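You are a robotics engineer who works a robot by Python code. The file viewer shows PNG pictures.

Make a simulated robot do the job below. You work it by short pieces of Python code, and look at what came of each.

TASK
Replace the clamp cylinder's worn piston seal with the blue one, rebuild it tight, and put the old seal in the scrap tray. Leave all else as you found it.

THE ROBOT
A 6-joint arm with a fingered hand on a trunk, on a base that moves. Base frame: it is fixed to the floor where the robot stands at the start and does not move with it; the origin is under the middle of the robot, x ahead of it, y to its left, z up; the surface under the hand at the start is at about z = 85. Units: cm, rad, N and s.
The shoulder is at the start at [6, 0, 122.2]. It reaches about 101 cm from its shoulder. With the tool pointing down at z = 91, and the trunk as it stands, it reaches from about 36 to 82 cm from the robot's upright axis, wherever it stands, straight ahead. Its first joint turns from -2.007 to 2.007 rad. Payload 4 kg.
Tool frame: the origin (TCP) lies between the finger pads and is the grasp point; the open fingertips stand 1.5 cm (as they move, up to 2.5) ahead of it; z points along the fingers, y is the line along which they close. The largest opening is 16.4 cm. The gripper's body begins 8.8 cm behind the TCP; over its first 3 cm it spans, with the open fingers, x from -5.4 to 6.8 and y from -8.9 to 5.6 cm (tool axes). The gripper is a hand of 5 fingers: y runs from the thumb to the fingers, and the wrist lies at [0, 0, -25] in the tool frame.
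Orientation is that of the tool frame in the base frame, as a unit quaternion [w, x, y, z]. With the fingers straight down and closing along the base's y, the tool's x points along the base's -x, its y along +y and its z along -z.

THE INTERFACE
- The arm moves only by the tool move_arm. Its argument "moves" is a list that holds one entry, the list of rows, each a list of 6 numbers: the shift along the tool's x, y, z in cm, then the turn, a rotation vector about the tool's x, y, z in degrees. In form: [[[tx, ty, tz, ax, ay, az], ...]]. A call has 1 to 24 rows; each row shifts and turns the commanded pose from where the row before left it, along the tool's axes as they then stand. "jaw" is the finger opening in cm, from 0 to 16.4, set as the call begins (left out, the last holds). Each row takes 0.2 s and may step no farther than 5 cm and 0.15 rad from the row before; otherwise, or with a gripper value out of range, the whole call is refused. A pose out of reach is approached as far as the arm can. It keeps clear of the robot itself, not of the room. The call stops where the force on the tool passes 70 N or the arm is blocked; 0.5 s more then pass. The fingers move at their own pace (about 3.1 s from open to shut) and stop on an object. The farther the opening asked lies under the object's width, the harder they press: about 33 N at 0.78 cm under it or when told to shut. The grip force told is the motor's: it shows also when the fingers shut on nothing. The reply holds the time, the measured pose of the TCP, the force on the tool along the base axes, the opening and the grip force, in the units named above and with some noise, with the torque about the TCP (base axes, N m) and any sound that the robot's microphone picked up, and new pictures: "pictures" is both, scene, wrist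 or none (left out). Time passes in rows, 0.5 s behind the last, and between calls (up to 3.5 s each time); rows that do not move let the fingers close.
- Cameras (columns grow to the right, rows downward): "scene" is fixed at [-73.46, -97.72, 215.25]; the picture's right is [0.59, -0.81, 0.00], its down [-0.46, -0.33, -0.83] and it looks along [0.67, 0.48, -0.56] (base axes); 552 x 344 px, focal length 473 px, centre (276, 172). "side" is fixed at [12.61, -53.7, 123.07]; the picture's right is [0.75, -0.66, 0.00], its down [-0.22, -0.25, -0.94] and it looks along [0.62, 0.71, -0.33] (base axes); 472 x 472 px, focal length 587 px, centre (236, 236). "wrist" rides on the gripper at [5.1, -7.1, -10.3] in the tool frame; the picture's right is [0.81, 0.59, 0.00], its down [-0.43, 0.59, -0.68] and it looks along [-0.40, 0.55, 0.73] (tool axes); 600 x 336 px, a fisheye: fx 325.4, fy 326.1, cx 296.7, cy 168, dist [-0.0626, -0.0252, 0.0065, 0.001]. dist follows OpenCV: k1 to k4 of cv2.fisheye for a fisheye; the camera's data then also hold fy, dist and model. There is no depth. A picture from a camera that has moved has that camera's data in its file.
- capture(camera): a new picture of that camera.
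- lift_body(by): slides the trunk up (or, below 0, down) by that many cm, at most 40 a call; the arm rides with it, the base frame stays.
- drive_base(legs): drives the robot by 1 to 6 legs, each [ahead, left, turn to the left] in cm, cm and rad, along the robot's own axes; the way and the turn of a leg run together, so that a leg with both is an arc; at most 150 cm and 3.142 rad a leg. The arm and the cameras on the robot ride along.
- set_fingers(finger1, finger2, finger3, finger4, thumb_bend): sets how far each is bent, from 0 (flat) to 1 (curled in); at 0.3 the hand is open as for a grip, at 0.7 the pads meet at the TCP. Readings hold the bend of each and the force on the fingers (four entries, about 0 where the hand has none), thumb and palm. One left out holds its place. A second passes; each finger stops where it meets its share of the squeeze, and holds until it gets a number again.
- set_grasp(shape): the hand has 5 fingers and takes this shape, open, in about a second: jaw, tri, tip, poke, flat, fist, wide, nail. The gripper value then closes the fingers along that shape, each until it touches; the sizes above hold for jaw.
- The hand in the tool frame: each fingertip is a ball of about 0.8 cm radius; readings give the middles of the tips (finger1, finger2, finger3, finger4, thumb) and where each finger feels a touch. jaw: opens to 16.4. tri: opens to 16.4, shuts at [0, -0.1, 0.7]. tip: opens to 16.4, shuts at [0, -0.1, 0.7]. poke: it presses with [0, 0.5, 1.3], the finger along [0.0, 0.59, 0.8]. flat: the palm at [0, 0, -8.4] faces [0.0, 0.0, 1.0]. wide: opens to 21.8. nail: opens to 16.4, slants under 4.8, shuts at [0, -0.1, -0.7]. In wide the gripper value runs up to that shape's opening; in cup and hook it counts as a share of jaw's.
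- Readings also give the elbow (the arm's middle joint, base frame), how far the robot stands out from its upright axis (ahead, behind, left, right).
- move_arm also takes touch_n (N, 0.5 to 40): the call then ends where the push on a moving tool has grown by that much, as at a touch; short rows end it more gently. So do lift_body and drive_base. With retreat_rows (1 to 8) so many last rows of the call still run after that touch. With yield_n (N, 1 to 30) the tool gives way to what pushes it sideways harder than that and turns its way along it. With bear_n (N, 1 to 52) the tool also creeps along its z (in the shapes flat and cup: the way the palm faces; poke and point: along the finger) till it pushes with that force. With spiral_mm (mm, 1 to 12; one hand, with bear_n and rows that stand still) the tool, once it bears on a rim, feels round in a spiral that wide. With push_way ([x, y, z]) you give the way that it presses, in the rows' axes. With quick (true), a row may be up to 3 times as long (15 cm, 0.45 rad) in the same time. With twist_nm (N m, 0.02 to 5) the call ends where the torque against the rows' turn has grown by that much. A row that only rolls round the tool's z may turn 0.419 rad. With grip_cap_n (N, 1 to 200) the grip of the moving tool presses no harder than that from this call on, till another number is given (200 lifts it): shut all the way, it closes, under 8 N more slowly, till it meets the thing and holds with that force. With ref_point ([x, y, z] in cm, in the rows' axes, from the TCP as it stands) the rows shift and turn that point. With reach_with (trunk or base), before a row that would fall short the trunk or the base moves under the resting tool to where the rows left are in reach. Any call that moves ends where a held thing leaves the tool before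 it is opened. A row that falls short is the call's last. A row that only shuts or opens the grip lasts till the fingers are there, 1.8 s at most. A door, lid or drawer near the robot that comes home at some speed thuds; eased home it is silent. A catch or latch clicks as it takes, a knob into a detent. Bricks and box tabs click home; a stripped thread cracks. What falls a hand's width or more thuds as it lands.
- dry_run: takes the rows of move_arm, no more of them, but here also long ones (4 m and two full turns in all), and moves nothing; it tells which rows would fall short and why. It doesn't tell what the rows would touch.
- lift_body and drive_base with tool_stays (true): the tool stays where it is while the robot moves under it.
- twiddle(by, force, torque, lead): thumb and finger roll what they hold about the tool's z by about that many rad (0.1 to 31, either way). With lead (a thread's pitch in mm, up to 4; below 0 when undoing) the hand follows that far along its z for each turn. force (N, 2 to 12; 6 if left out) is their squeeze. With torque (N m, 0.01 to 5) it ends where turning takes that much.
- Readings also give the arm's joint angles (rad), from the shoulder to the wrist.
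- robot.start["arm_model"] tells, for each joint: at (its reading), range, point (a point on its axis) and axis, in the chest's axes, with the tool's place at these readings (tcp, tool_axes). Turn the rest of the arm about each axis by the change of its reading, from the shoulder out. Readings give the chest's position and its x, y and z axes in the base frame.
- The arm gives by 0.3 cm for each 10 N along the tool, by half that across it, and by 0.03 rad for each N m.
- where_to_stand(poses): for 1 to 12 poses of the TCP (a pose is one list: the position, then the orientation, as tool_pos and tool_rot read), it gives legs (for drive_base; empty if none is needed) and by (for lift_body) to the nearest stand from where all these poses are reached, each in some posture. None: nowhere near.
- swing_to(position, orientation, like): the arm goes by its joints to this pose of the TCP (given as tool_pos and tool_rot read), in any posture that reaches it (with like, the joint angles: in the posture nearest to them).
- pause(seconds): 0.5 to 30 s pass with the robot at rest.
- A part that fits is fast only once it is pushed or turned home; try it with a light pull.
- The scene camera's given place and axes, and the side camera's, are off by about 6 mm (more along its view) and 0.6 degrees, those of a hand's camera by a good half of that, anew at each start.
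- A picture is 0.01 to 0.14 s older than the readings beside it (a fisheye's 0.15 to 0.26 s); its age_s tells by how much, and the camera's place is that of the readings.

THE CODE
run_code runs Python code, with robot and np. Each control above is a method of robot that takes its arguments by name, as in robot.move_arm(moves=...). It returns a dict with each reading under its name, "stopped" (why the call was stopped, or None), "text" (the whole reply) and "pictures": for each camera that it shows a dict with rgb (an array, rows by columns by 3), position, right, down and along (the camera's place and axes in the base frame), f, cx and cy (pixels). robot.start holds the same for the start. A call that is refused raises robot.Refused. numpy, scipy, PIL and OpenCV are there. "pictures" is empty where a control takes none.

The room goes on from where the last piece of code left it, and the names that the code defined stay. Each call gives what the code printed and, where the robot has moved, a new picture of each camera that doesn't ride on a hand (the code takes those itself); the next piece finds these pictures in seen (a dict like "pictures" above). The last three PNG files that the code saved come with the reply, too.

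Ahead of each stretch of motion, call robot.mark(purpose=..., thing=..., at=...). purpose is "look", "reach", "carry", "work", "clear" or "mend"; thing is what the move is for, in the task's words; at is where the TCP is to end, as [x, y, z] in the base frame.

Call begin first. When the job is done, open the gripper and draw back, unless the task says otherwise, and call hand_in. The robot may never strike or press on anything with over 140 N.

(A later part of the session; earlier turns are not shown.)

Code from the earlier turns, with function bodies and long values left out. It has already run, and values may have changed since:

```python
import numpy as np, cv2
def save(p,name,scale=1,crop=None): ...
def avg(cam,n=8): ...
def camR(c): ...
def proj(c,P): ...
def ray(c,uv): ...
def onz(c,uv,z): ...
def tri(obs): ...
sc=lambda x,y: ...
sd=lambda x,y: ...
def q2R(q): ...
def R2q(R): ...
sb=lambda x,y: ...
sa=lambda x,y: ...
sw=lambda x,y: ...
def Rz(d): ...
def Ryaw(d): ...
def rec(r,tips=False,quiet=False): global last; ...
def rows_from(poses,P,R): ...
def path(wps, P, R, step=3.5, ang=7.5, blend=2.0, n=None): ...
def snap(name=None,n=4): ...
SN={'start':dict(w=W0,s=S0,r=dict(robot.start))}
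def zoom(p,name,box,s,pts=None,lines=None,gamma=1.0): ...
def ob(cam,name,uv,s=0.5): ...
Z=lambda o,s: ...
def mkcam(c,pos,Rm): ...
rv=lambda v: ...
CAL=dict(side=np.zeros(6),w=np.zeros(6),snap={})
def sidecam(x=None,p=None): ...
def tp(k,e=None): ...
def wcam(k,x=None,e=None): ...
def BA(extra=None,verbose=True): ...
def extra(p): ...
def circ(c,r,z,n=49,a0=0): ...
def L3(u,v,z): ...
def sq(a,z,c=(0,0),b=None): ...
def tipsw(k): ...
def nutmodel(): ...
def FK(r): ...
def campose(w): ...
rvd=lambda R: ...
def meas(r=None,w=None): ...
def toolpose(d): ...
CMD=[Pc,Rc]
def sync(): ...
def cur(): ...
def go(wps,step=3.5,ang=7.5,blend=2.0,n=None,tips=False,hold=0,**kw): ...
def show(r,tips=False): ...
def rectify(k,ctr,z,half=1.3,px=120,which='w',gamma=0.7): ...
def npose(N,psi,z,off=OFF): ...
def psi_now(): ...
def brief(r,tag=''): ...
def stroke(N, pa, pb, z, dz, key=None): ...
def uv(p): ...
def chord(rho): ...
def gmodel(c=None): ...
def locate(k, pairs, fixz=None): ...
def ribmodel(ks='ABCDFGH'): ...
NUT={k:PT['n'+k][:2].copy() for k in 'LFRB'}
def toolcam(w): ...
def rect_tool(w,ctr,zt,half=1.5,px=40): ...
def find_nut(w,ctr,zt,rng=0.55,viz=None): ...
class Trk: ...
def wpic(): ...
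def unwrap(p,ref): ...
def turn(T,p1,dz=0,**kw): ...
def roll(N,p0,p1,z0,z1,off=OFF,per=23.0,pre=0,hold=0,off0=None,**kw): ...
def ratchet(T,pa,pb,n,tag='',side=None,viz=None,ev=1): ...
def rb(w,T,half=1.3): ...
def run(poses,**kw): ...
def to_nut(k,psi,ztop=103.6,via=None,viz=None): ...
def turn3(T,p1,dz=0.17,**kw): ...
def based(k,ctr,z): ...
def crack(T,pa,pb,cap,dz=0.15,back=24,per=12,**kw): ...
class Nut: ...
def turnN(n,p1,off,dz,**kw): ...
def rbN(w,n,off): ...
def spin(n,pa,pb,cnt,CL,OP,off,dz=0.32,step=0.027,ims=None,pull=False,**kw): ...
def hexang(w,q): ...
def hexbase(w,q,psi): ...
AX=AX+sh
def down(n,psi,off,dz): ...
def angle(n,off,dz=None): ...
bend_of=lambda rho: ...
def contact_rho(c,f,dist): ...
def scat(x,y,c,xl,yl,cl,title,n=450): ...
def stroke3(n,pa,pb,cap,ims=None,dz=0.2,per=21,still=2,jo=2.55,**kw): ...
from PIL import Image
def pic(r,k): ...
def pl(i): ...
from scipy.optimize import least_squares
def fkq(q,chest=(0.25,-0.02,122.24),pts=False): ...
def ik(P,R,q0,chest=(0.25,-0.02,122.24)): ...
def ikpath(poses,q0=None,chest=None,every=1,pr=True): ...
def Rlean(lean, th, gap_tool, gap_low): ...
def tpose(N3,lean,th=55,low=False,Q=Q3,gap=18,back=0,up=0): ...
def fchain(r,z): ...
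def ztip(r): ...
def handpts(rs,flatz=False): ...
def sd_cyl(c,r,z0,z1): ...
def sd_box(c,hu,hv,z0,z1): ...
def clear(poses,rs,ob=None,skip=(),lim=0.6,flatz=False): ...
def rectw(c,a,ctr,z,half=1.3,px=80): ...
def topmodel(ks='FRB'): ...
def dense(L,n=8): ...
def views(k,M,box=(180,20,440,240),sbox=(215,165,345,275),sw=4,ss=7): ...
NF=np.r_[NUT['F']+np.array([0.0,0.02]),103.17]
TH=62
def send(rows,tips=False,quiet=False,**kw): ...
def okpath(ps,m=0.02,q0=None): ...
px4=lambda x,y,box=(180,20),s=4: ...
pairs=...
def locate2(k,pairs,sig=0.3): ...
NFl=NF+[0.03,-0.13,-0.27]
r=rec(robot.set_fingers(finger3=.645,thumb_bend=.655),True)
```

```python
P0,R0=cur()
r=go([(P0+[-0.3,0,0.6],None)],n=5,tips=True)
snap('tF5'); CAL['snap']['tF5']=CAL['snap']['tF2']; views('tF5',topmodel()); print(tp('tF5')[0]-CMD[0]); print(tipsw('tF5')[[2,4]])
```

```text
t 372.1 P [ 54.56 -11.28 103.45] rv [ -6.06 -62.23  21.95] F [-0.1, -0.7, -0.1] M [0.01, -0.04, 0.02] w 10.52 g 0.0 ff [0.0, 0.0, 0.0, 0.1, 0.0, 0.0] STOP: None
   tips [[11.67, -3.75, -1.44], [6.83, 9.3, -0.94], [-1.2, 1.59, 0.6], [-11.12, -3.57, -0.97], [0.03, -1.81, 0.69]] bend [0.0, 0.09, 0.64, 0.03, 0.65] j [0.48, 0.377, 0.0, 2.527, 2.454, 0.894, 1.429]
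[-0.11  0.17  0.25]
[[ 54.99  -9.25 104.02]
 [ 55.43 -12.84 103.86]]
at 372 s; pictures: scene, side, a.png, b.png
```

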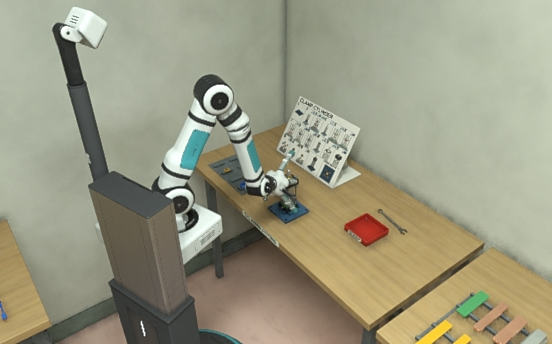

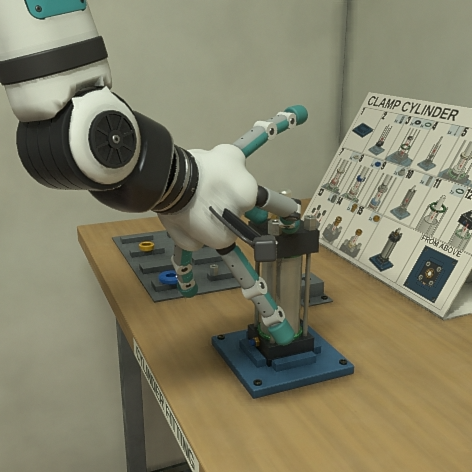

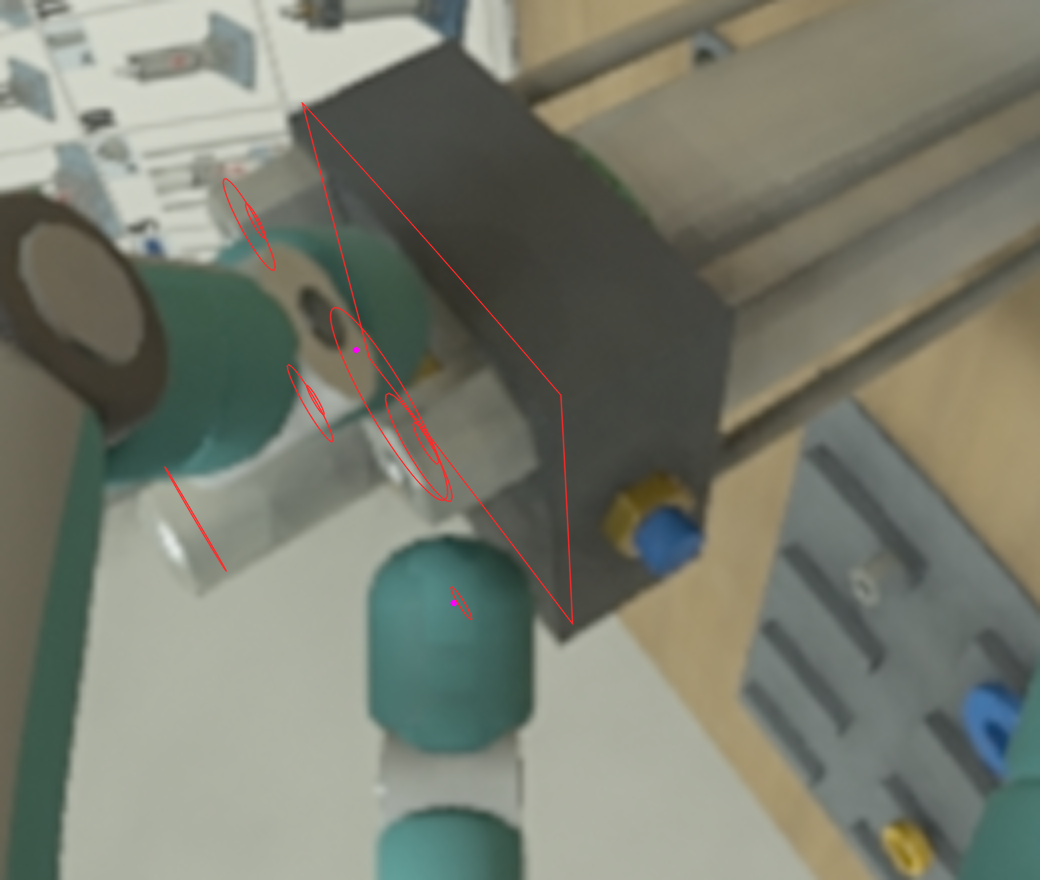

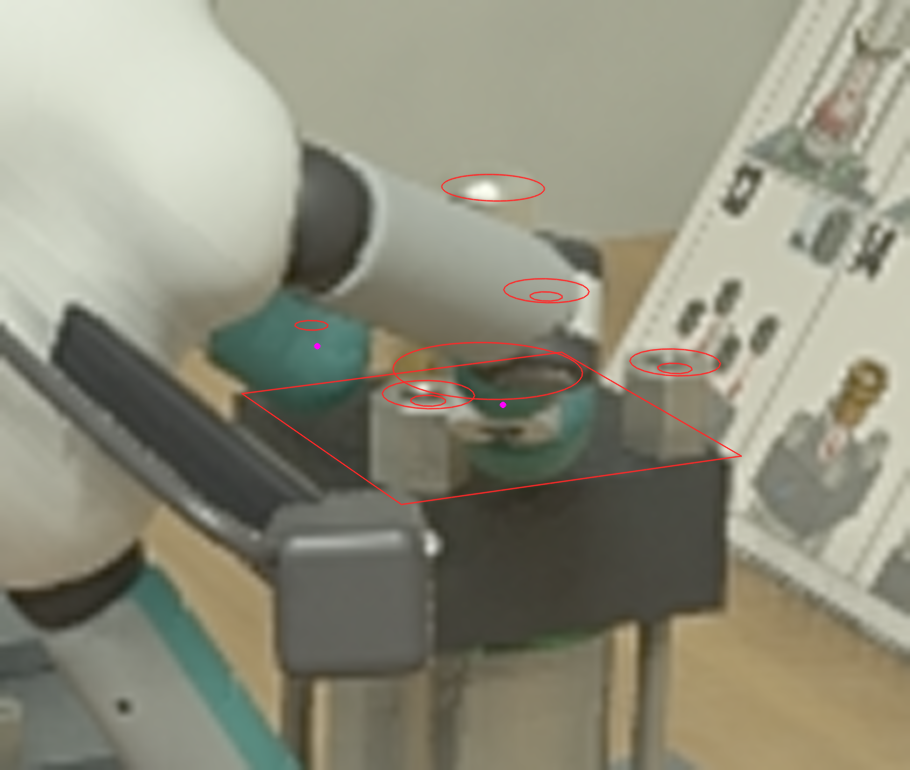

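```python
def ana(a,b,name,s=2):
    g=lambda x:(255*(np.clip(x.mean(2),0,255)/255)**.7)
    im=np.dstack([g(a),g(b),g(b)]).astype(np.uint8); Image.fromarray(cv2.resize(im,None,fx=s,fy=s,interpolation=cv2.INTER_CUBIC)).save(name)
ana(SN['tF2']['w']['f32'],SN['tF5']['w']['f32'],'a.png'); ana(SN['tF2']['s']['f32'],SN['tF5']['s']['f32'],'b.png')
for k in('tF2','tF4','tF5'): print(k,np.round(SN[k]['w']['position'],2),np.round(SN[k]['w']['along'],3),SN[k]['r']['tool_pos'],SN[k]['tp'][0])
```

```text
tF2 [ 45.53 -20.57 105.43] [ 0.67  0.72 -0.16] [54.84, -11.02, 103.01] [ 54.81 -11.08 102.93]
tF4 [ 45.28 -20.65 105.3 ] [ 0.67  0.73 -0.16] [54.79, -11.19, 102.87] [ 54.64 -11.16 102.77]
tF5 [ 45.17 -20.61 105.78] [ 0.67  0.72 -0.16] [54.56, -11.28, 103.45] [ 54.48 -11.18 103.32]
at 372 s; pictures: a.png, b.png
```

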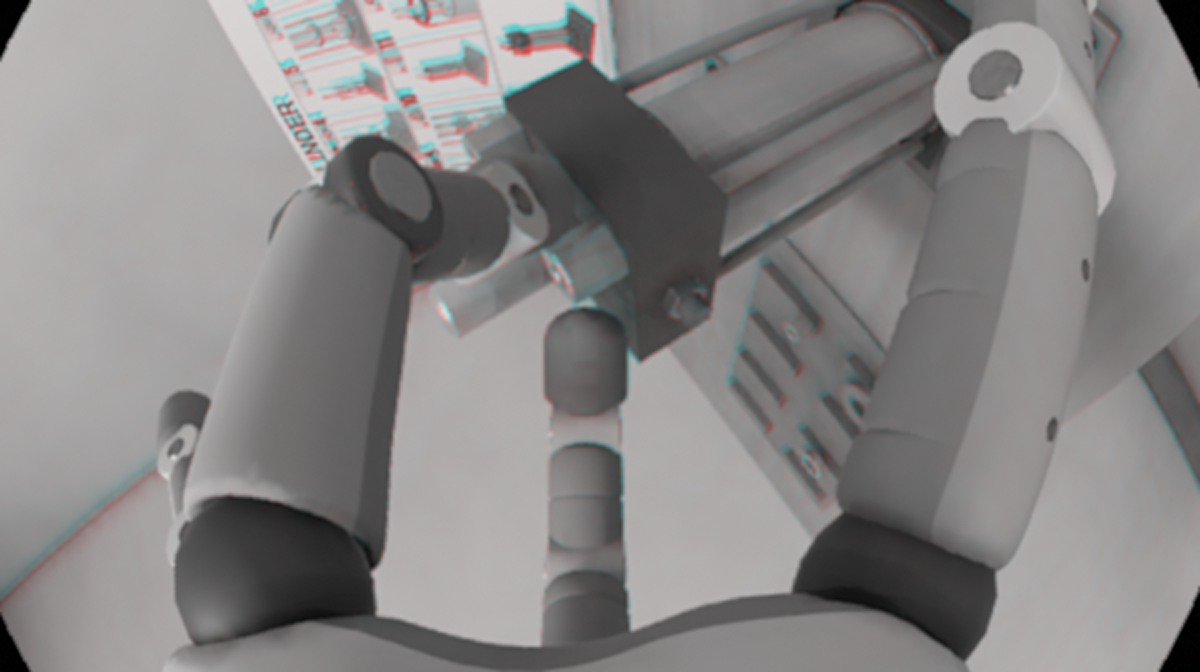

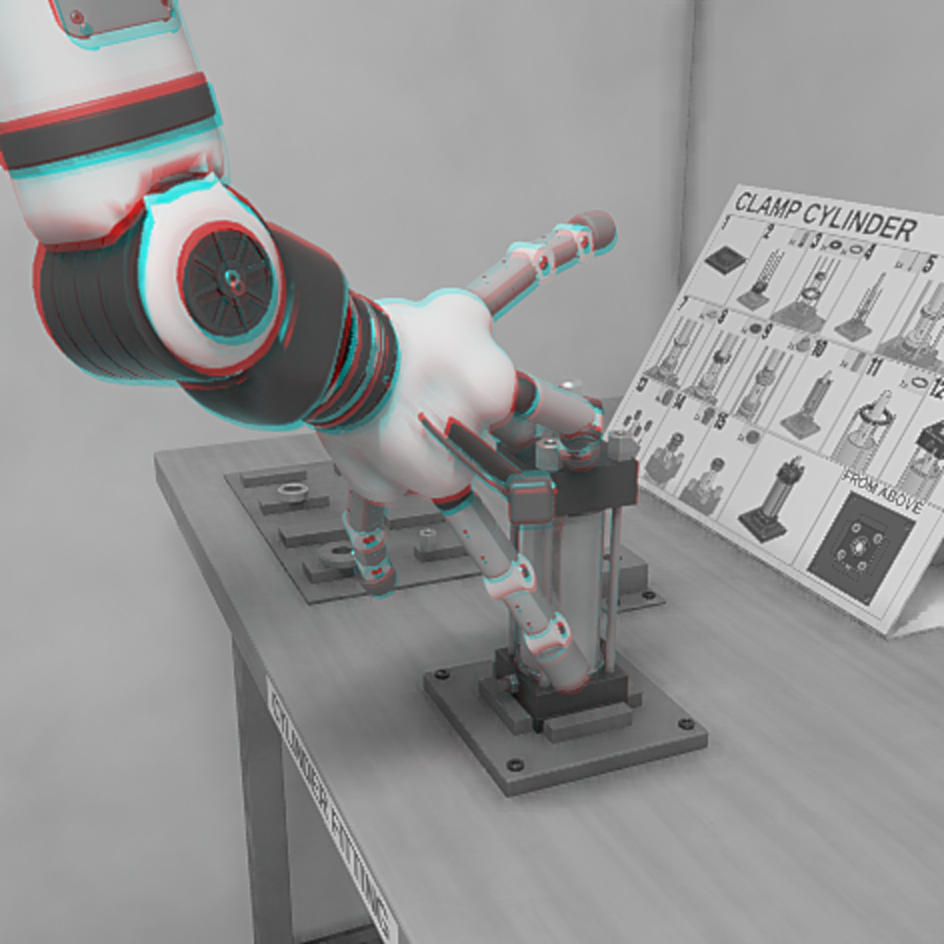

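```python
snap('tF6',8); views('tF6',topmodel()); print(tp('tF6')[0]-CMD[0]); print(tipsw('tF6')[[2,4]])
ims=[zoom(SN[k]['s'],None,(262,212,290,242),12,gamma=.7) for k in('tF0','tF2','tF6')]
imw=[zoom(SN[k]['w'],None,(265,105,325,169),5.6,gamma=.8)[:360,:336] for k in('tF0','tF2','tF6')]
h=min(i.shape[0] for i in imw)
Image.fromarray(np.vstack([np.hstack(ims),np.hstack([i[:h] for i in imw])])).save('c.png')
```

```text
[-0.01  0.2  -0.15]
[[ 55.09  -9.22 103.62]
 [ 55.53 -12.81 103.46]]
at 372 s; pictures: a.png, b.png, c.png
```

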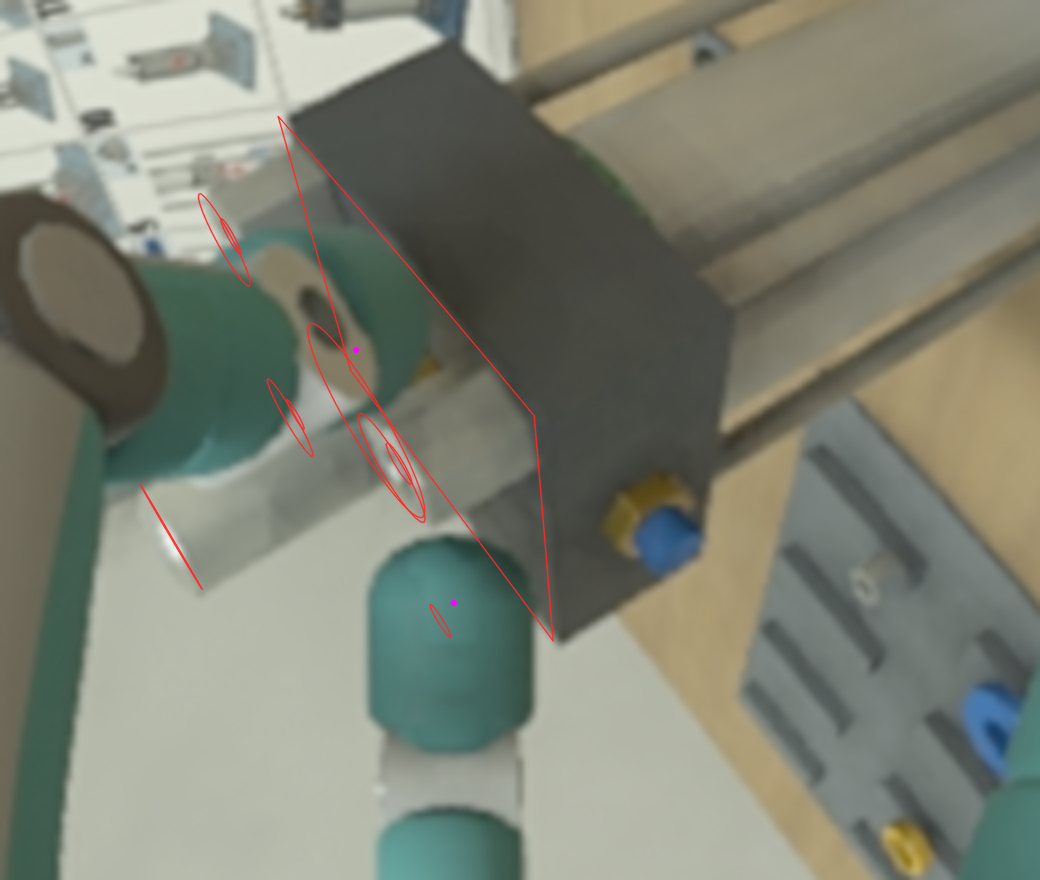

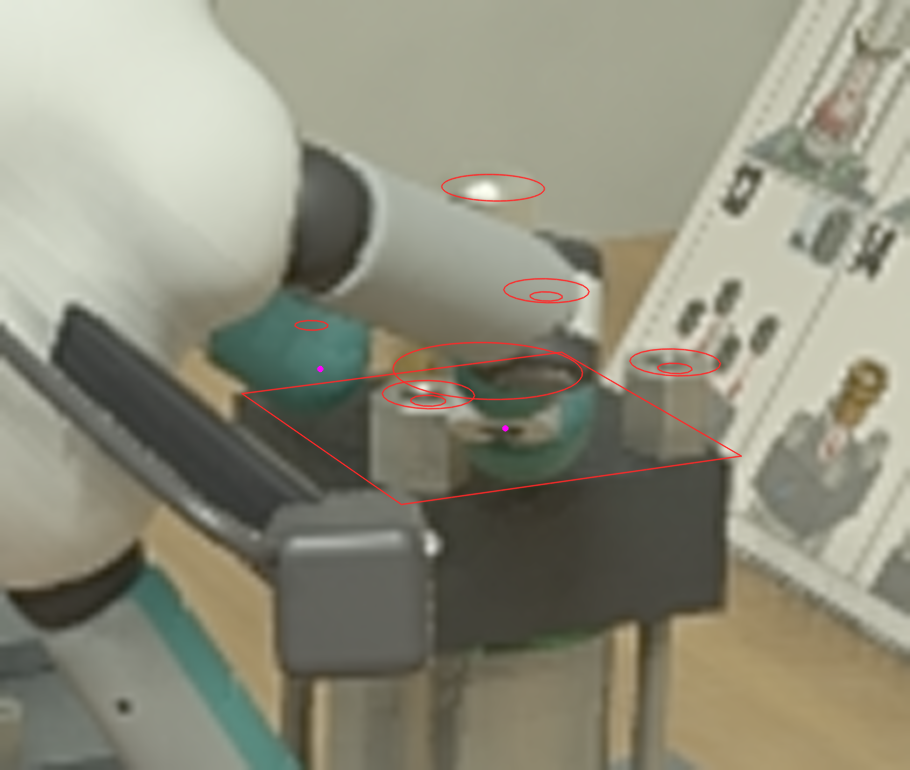

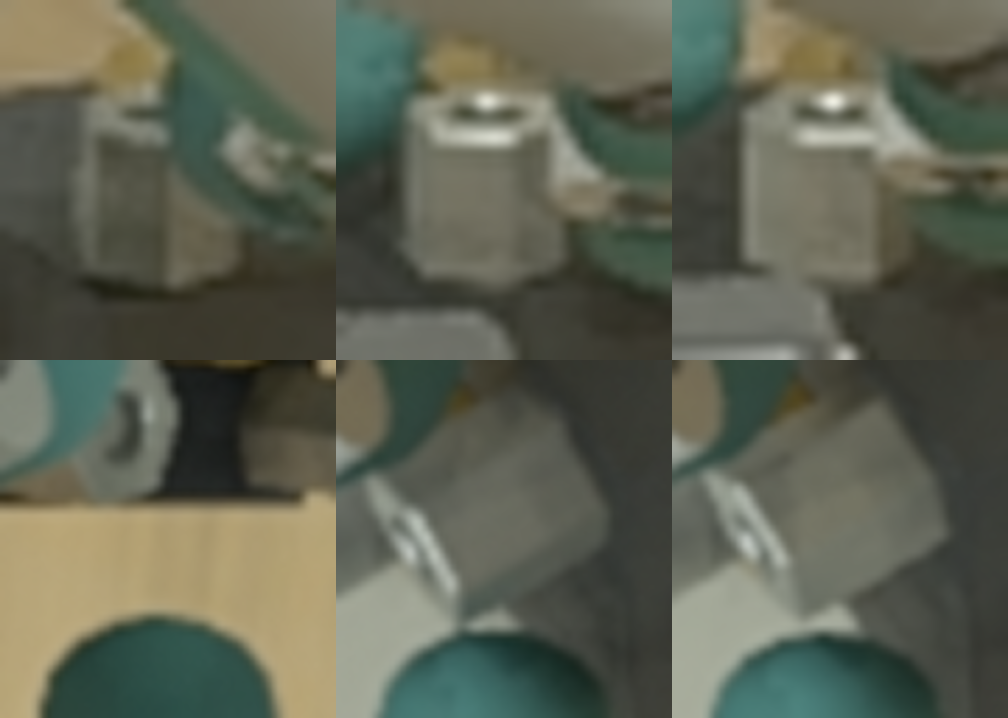

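```python
NFl=NF+[0.1,-0.13,-0.08]
robot.mark(purpose='reach',thing='tie-rod nut',at=[float(x) for x in tpose(NFl,-174,TH,True)[0]])
r=go([tpose(NFl,-174,TH,True)],n=2,grip_cap_n=22); print(r.get('touch'))
r=rec(robot.set_fingers(finger3=.70,thumb_bend=.68),True)
snap('tF7'); views('tF7',topmodel()); print(tp('tF7')[0]-CMD[0]); print(tipsw('tF7')[[2,4]])
```

```text
t 373.0 P [ 54.92 -11.36 103.03] rv [ -6.06 -62.17  21.93] F [-0.1, -1.5, 0.3] M [0.04, -0.06, 0.0] w 10.72 g 0.1 ff [0.0, 0.0, 0.1, 0.0, 0.1, 0.1] STOP: None
None
t 374.2 P [ 54.75 -11.33 103.19] rv [ -6.18 -62.33  21.83] F [-6.8, -2.0, 6.7] M [0.05, -0.09, -0.09] w 10.85 g 0.6 ff [0.1, 0.0, 0.9, 0.0, 0.1, 0.1] STOP: None
   tips [[11.75, -3.84, -1.66], [6.83, 9.3, -0.94], [-0.74, 0.93, 0.97], [-11.12, -3.57, -0.97], [-0.04, -1.11, 0.62]] bend [0.0, 0.09, 0.67, 0.03, 0.67] j [0.478, 0.393, 0.0, 2.517, 2.459, 0.899, 1.426]
   extra {'mean force': [-0.65, 0.0, 0.9], 'touch': [None, None, [-0.34, 1.14, 1.73], None, None]}
[-0.16  0.05  0.03]
[[ 55.61 -10.11 103.01]
 [ 55.53 -12.29 103.14]]
at 376 s; pictures: scene, side, a.png, b.png
```

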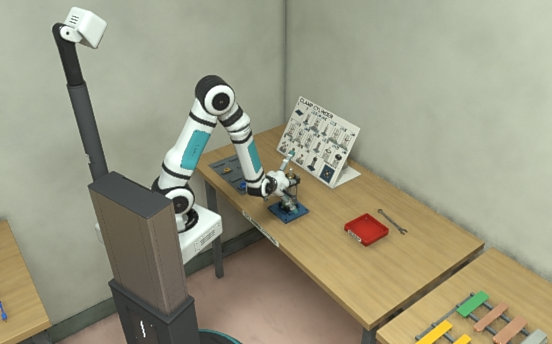

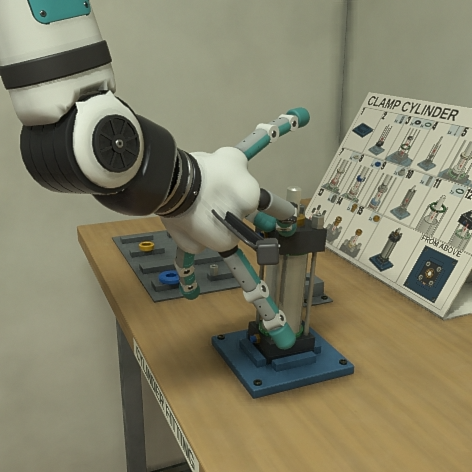

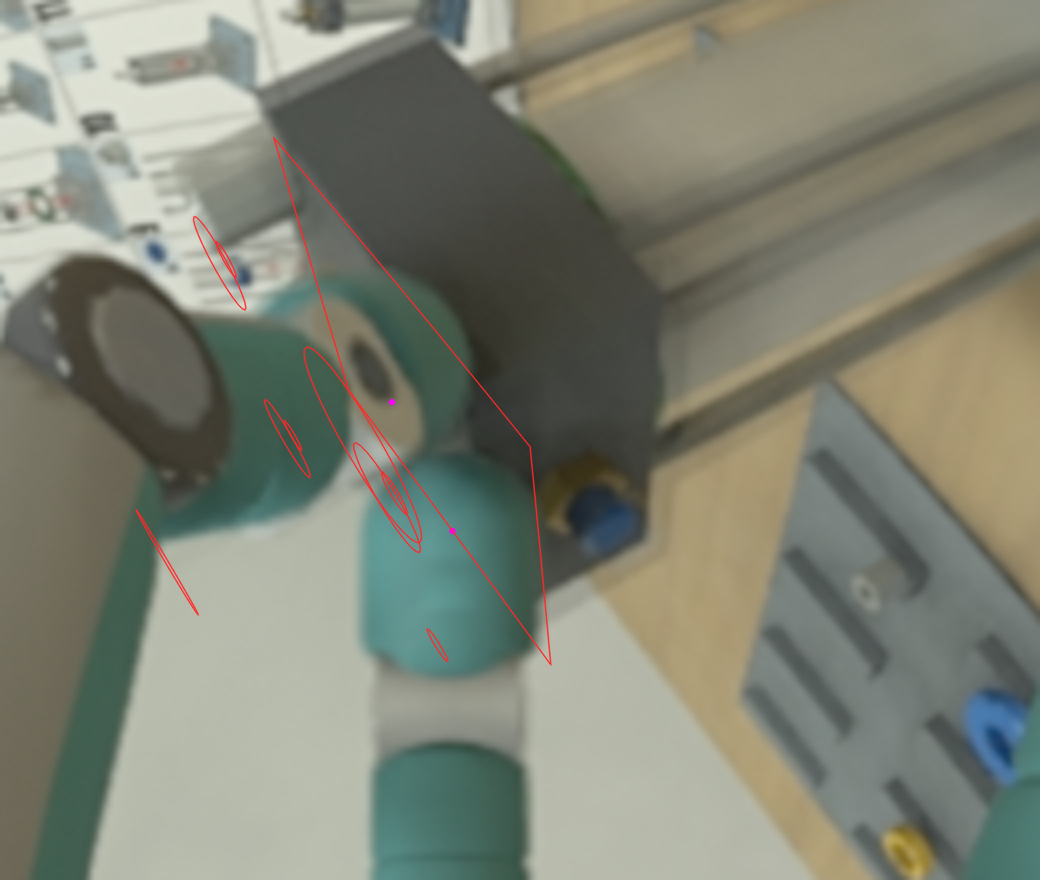

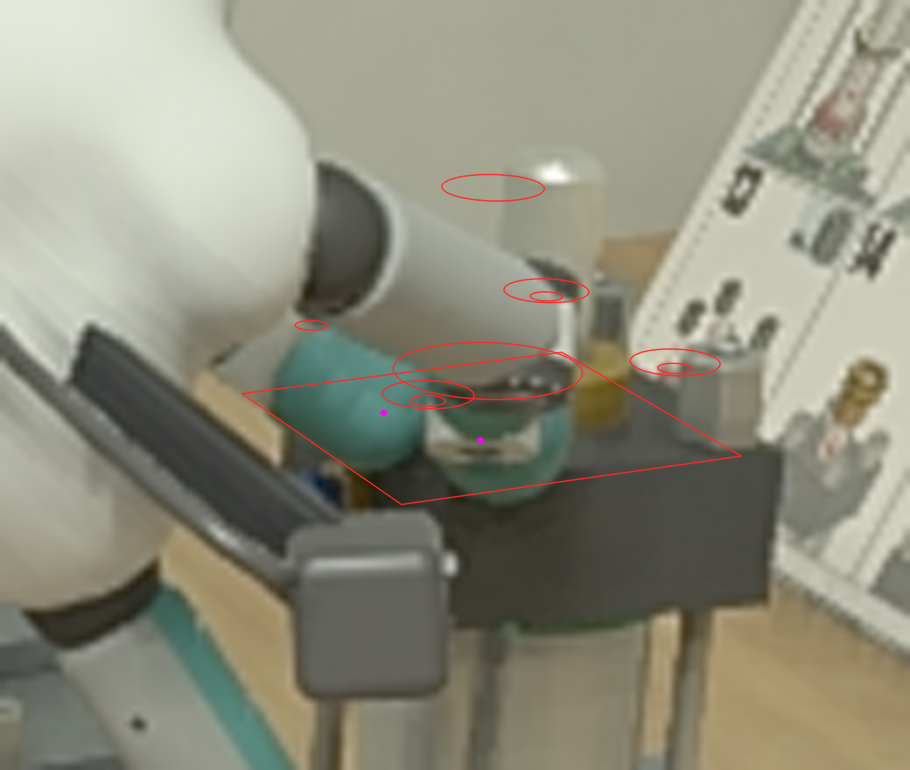

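```python
robot.mark(purpose='mend',thing='cylinder',at=[float(x) for x in CMD[0]+[-0.3,0,0.7]])
r=rec(robot.set_fingers(finger3=.645,thumb_bend=.655),True)
P0,R0=cur()
r=go([(P0+[-0.3,0,0.7],None)],n=5,tips=True,hold=1)
snap('tF8',8); views('tF8',topmodel()); print(tp('tF8')[0]-CMD[0]); print(tipsw('tF8')[[2,4]])
c=robot.capture(camera='wrist'); print([k for k in c])
ims=[zoom(SN[k]['s'],None,(262,212,290,242),12,gamma=.7) for k in('tF2','tF6','tF8')]
Image.fromarray(np.hstack(ims)).save('c.png')
```

```text
t 377.3 P [ 54.91 -11.44 103.02] rv [ -6.06 -62.17  21.82] F [-1.2, 0.1, -0.2] M [0.01, 0.03, 0.0] w 10.75 g 0.0 ff [0.0, 0.0, 0.0, 0.0, 0.0, 0.0] STOP: None
   tips [[11.75, -3.84, -1.66], [6.83, 9.3, -0.94], [-1.2, 1.7, 0.57], [-11.12, -3.57, -0.97], [0.06, -1.81, 0.56]] bend [0.0, 0.09, 0.64, 0.03, 0.65] j [0.475, 0.396, 0.0, 2.513, 2.461, 0.897, 1.426]
   extra {'mean force': [-2.25, -0.03, 1.46]}
t 378.7 P [ 54.63 -11.36 103.56] rv [ -6.06 -62.17  21.82] F [0.8, 0.2, -0.9] M [-0.03, -0.01, 0.01] w 10.75 g 0.1 ff [0.0, 0.0, 0.0, 0.0, 0.0, 0.1] STOP: None
   tips [[11.75, -3.84, -1.66], [6.83, 9.3, -0.94], [-1.2, 1.7, 0.57], [-11.12, -3.57, -0.97], [0.06, -1.81, 0.56]] bend [0.0, 0.09, 0.64, 0.03, 0.65] j [0.482, 0.365, 0.0, 2.529, 2.445, 0.885, 1.44]
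[-0.05  0.06 -0.21]
[[ 55.07  -9.26 103.84]
 [ 55.43 -12.97 103.73]]
['stopped', 'text', 'taken', 'pictures']
at 379 s; pictures: scene, side, a.png, b.png, c.png
```

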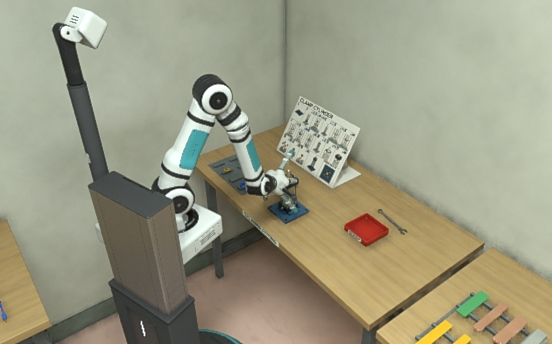

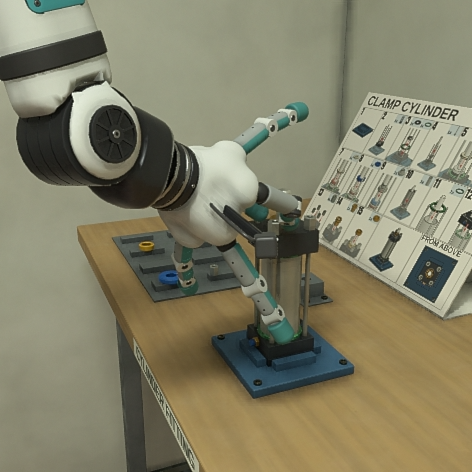

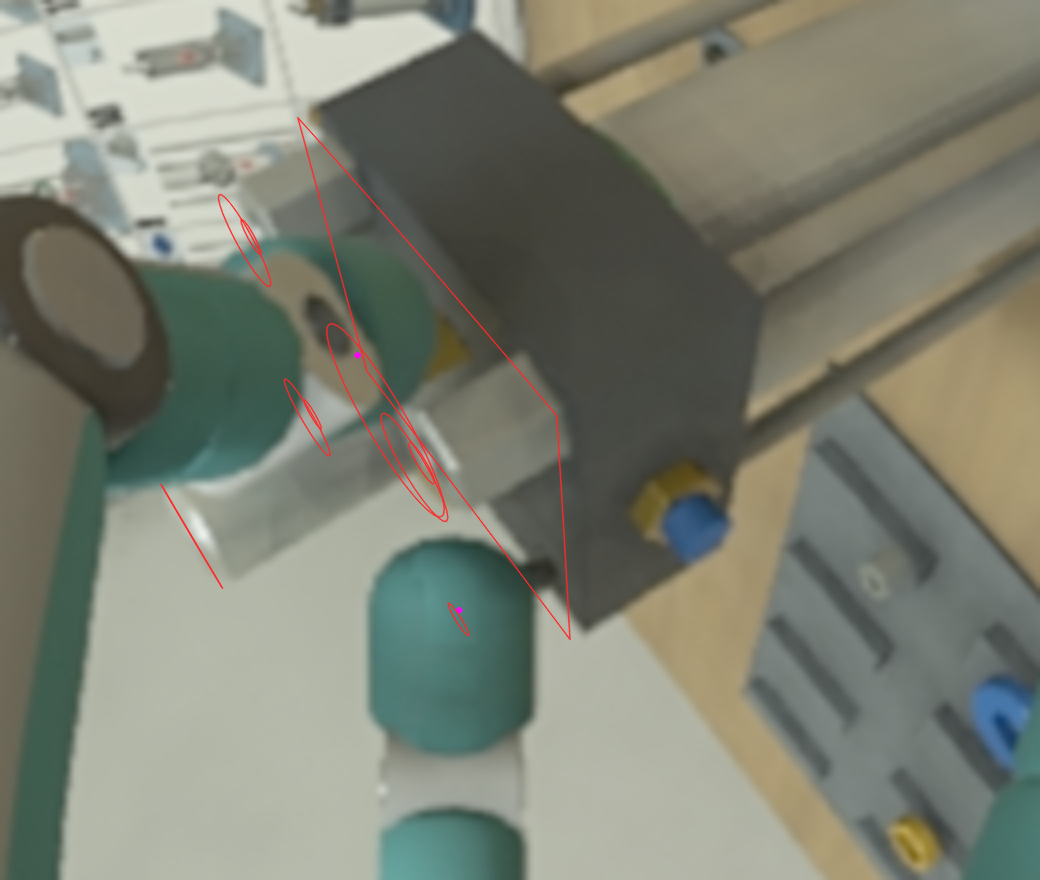

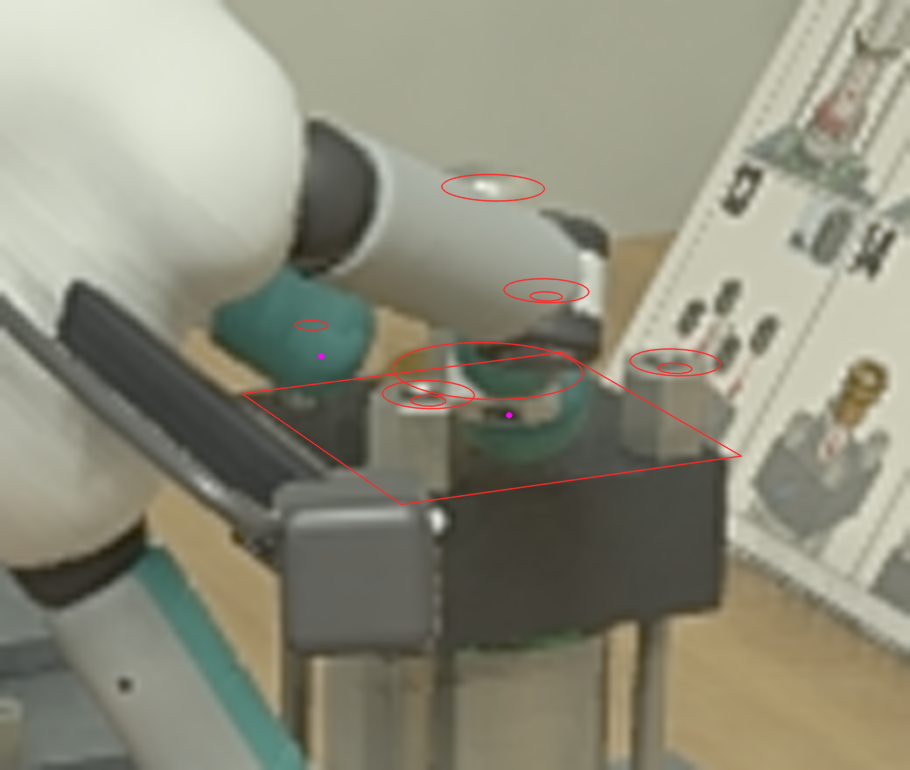

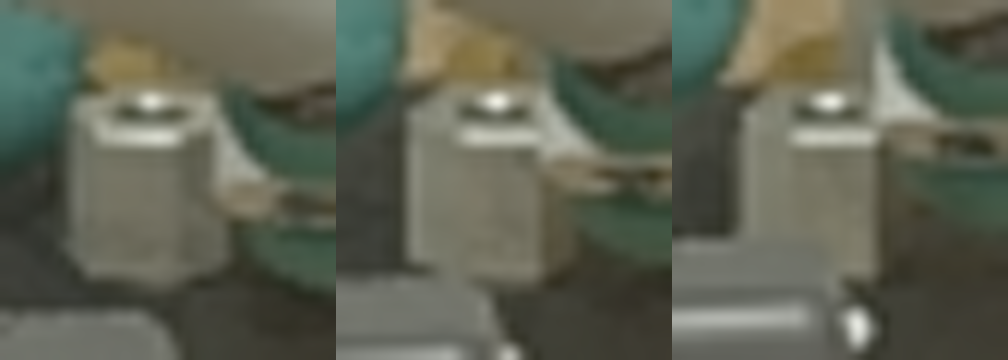

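```python
k='tF8'; tc=toolcam(SN[k]['w']); o=np.array(tc['position'])
def onx0(uv): d=ray(tc,uv); return o-d*o[0]/d[0]
pts=[px4(*p) for p in[(340,236),(385,246),(420,278),(436,325),(428,370),(400,410),(260,248),(300,238)]]
def fb(x): 
    c=np.array([0,x[0],x[1]]); return [np.linalg.norm(np.cross(ray(tc,p),c-o))-x[2] for p in pts[:6]]
s=least_squares(fb,[-2,.6,.9]); print('thumb ball',s.x,np.round(s.fun,2),'reported',SN[k]['r']['fingertips'][4])
zoom(SN[k]['w'],'a.png',(245,15,385,195),7,gamma=.6)
```

```text
thumb ball [-2.08  0.69  1.01] [-0.01  0.01  0.   -0.   -0.01  0.01] reported [0.06, -1.81, 0.56]
at 379 s; pictures: a.png
```

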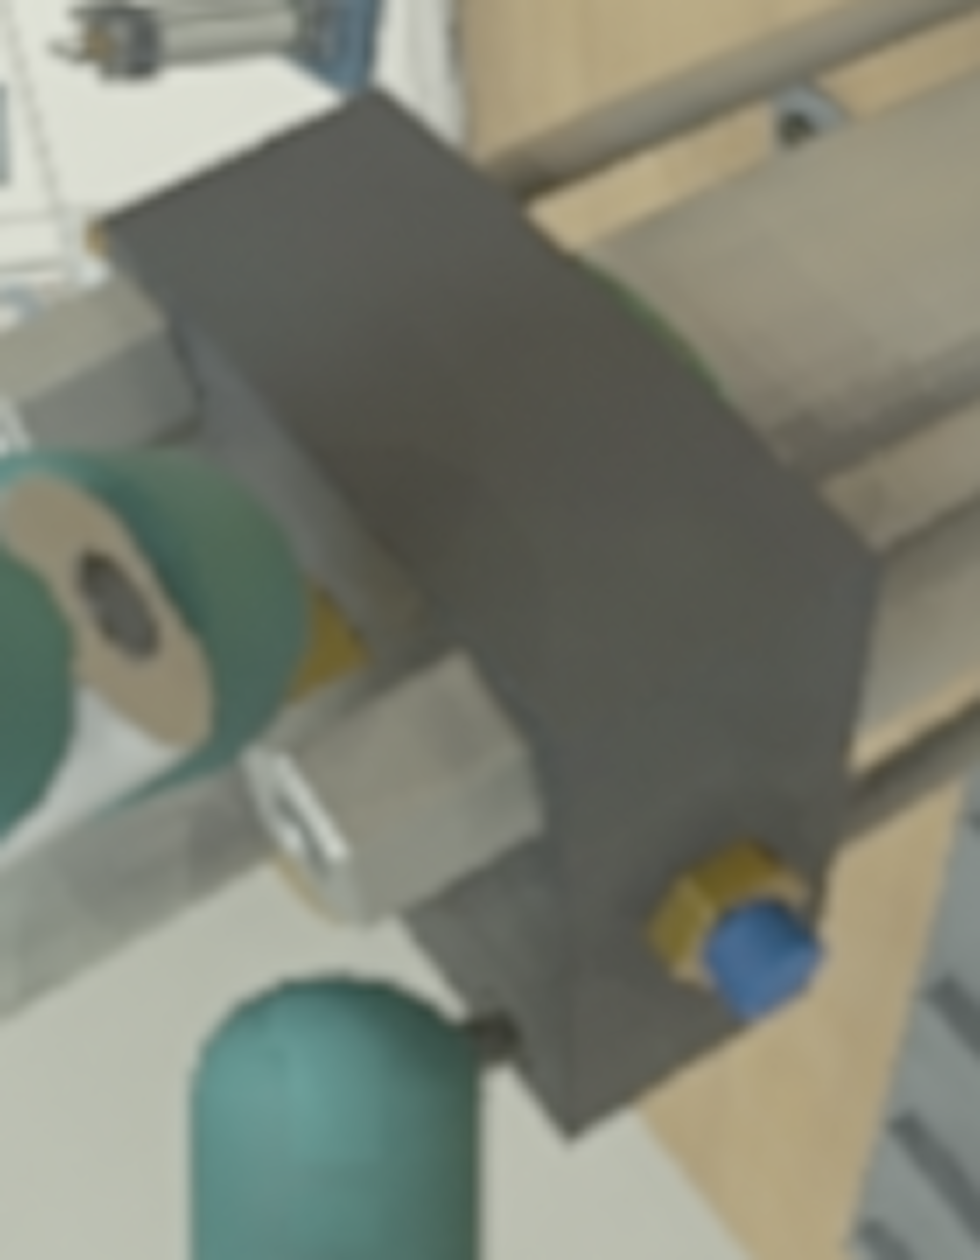

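```python
p7=lambda x,y:px4(x,y,(245,15),7)
pairs=[(L3(2.95,-2.95,102.2),p7(102,225)),(L3(-2.95,2.95,102.2),p7(568,1143)),(L3(2.95,-2.95,99.7),p7(372,86)),(L3(-2.95,-2.95,99.7),p7(882,560)),(np.r_[NUT['F'],103.6],p7(297,830))]
locate2('tF8',pairs,sig=2)
P,R=tp('tF8'); print('nut top in tool',R.T@(np.r_[NUT['F'],103.6]-P), 'cmd-based',CMD[1].T@(np.r_[NUT['F'],103.6]-CMD[0]))
print(CAL['w'],CAL['side'])
zoom(SN['tF8']['w'],'a.png',(0,0,600,336),2,lines=[proj(wcam('tF8'),dense(m)) for m in topmodel()+[sq(2.95,99.7),sq(2.95,88.9),circ(AX,2.28,89.2)]],gamma=.7)
```

```text
locate tF8 [ 54.64 -11.22 103.78] shift [0.13 0.1  0.22] res [-1.1 -0.5  0.4 -0.2  0.5  0.2 -0.8 -0.4  1.   0.7] vs CMD [0.08 0.16 0.01]
nut top in tool [-0.22 -0.14  0.85] cmd-based [-0.32 -0.    0.92]
[ 0.08  0.23 -0.44 -0.11  0.16 -0.27] [ 0.74  0.25 -0.26 -0.11  0.04  0.33]
at 379 s; pictures: a.png
```

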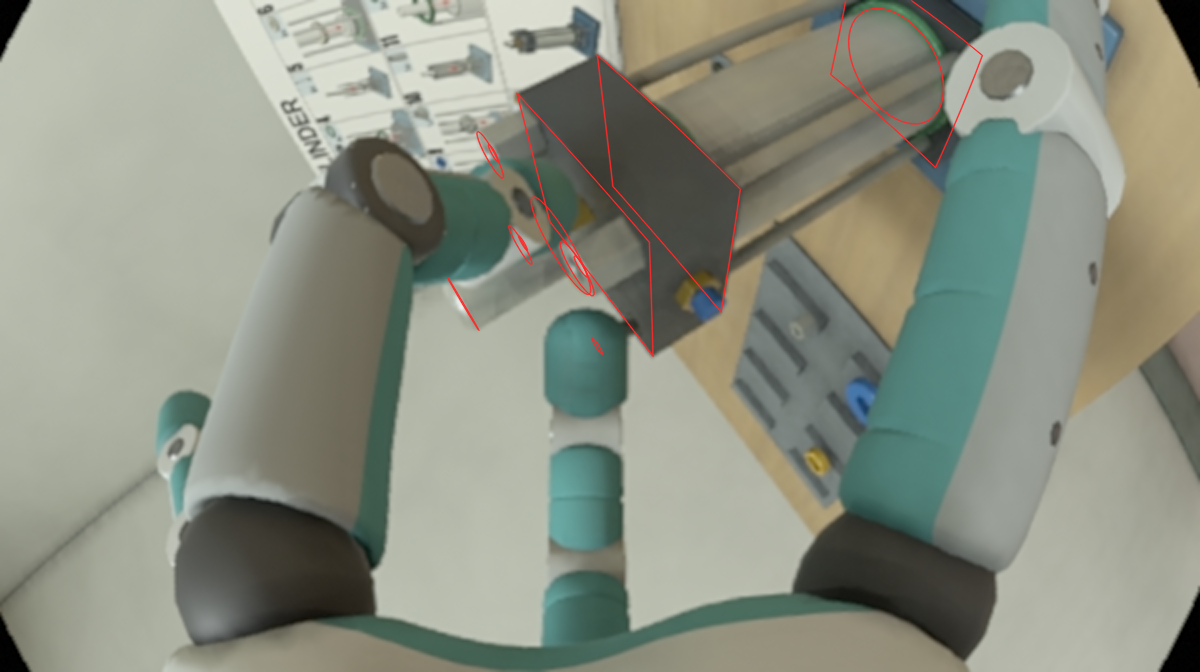

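```python
NFl=np.r_[NUT['F']+np.array([-0.08+0.1,-0.16]),103.27]
robot.mark(purpose='reach',thing='tie-rod nut',at=[float(x) for x in tpose(NFl,-172,TH,True)[0]])
r=go([tpose(NFl,-172,TH,True)],n=2,grip_cap_n=22,quiet=True)
def rel(r,i,N=NUT['F']):
    P,R=cur(); t=r.get('touch'); W=P+R@np.array(r['fingertips'][i])+[0.08,0.16,0]-np.r_[N,0]
    return np.round(W,2),(None if not t or t[i] is None else np.round(P+R@np.array(t[i])+[0.08,0.16,0]-np.r_[N,0],2))
ims=[]
for b3,bt in((.662,.662),(.670,.669),(.678,.674),(.686,.677)):
    r=rec(robot.set_fingers(finger3=b3,thumb_bend=bt),quiet=True)
    print(b3,bt,'F',r['force'],r['mean force'],'Mz',r['moment'][2],'ff',r['finger forces'][2],r['finger forces'][4],'f3',*rel(r,2),'th',*rel(r,4))
    ims.append(zoom(avg('side',2),None,(250,185,325,250),6,gamma=.7))
    if np.hypot(*r['force'][:2])>2.2 or max(r['finger forces'])>4: break
Image.fromarray(np.hstack(ims[-3:])).save('c.png')
snap('tF9'); views('tF9',topmodel())
```

```text
0.662 0.662 F [-0.4, 0.0, -0.4] [0.16, -0.2, 0.14] Mz -0.02 ff 0.1 0.0 f3 [  0.05   1.56 103.37] None th [  0.36  -1.53 103.47] None
0.67 0.669 F [0.1, 1.6, 1.0] [0.05, 0.97, 0.41] Mz 0.01 ff 1.8 0.0 f3 [ -0.     1.38 103.25] [  0.19   0.78 103.39] th [  0.36  -1.53 103.47] None
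0.678 0.674 F [-1.7, 1.4, 1.5] [-0.4, 1.65, 0.43] Mz 0.03 ff 4.0 1.7 f3 [  0.09   1.32 103.27] [  0.28   0.7  103.19] th [  0.33  -1.27 103.32] [  0.08  -0.73 103.29]
at 382 s; pictures: scene, side, c.png, a.png, b.png
```

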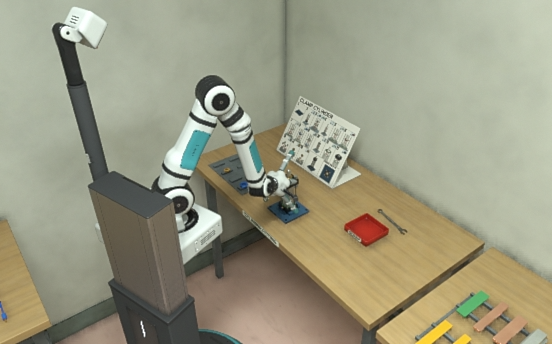

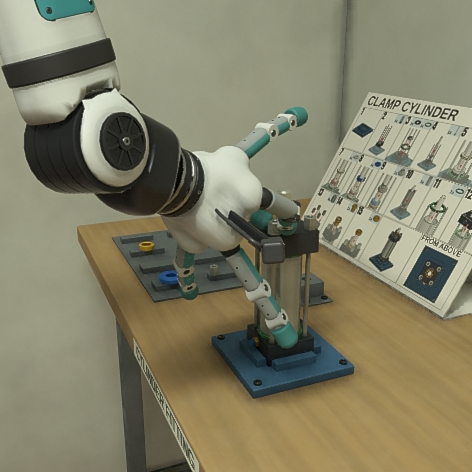

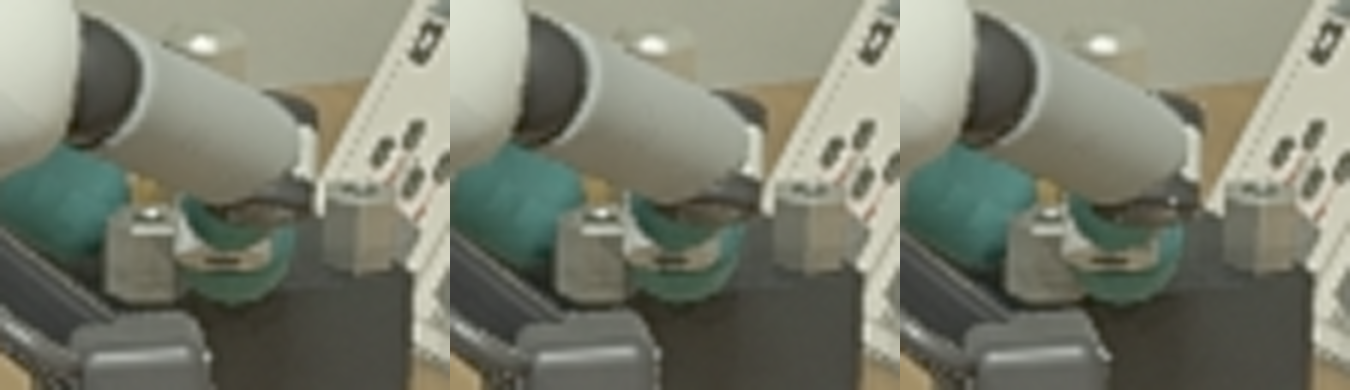

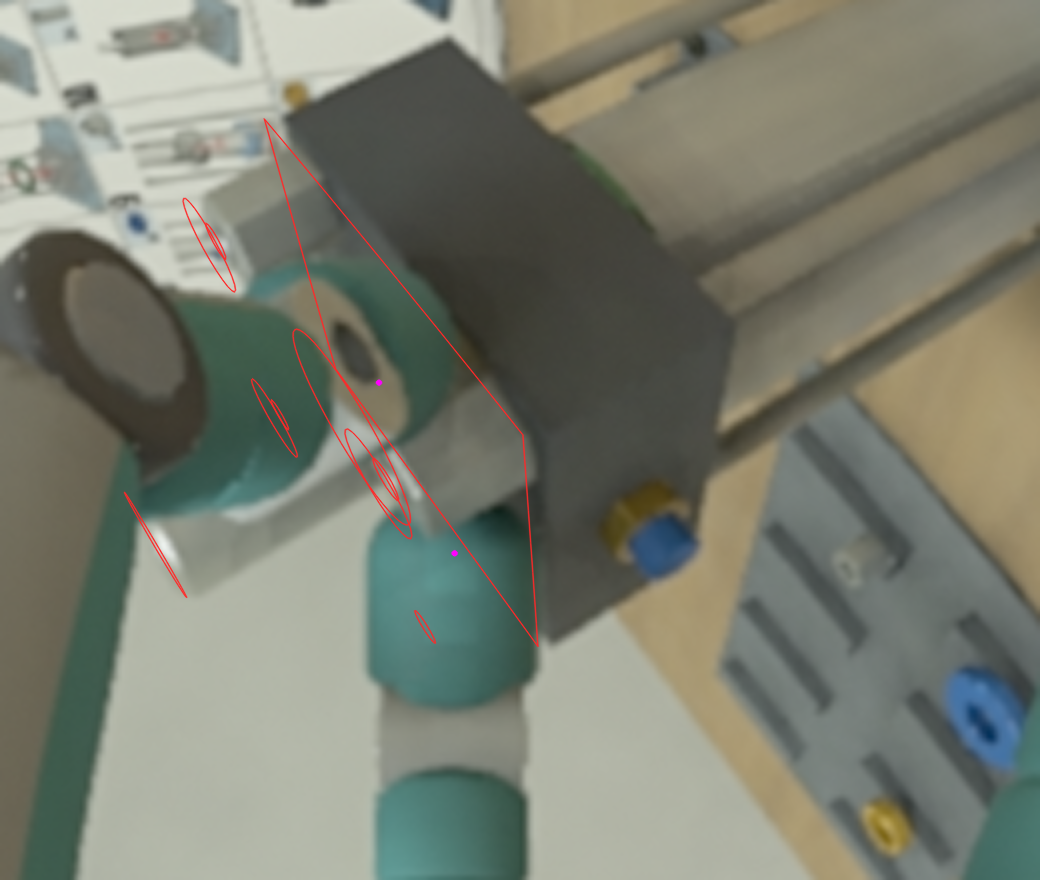

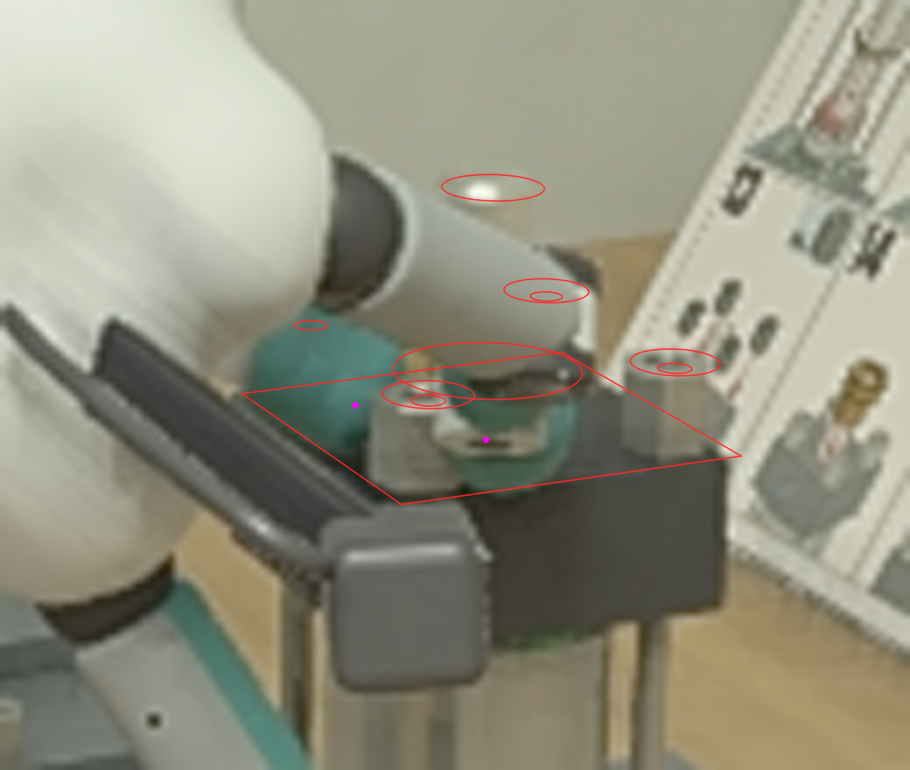

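```python
def step(b3,bt,N=NUT['F'],fk='finger3',fi=2):
    r=rec(robot.set_fingers(**{fk:b3,'thumb_bend':bt}),quiet=True)
    print(b3,bt,'F',r['force'],r['mean force'],'Mz',r['moment'][2],'ff',r['finger forces'][fi],r['finger forces'][4],'f',*rel(r,fi,N),'th',*rel(r,4,N)); return r
send([[0]*6],grip_cap_n=48,quiet=True)
ims=[]
for b3,bt in((.680,.680),(.686,.685),(.692,.689)):
    r=step(b3,bt)
    ims.append(zoom(avg('side',2),None,(250,185,325,250),6,gamma=.7))
    if np.hypot(*r['mean force'][:2])>2.0 or np.hypot(*r['force'][:2])>3 or max(r['finger forces'])>9: break
Image.fromarray(np.hstack(ims[-3:])).save('c.png')
```

```text
0.68 0.68 F [1.7, 1.0, -0.2] [-0.57, 0.35, 1.52] Mz 0.01 ff 2.5 1.6 f [  0.19   1.5  103.3 ] [  0.17   0.83 103.43] th [  0.36  -1.23 103.28] [ -0.01  -0.65 103.26]
0.686 0.685 F [2.0, 2.5, -0.6] [1.0, 1.26, 0.83] Mz 0.04 ff 7.6 6.3 f [ -0.26   0.66 103.25] [ -0.12   0.25 103.39] th [  0.26  -1.69 103.51] [  0.07  -1.25 103.58]
at 385 s; pictures: scene, side, c.png
```

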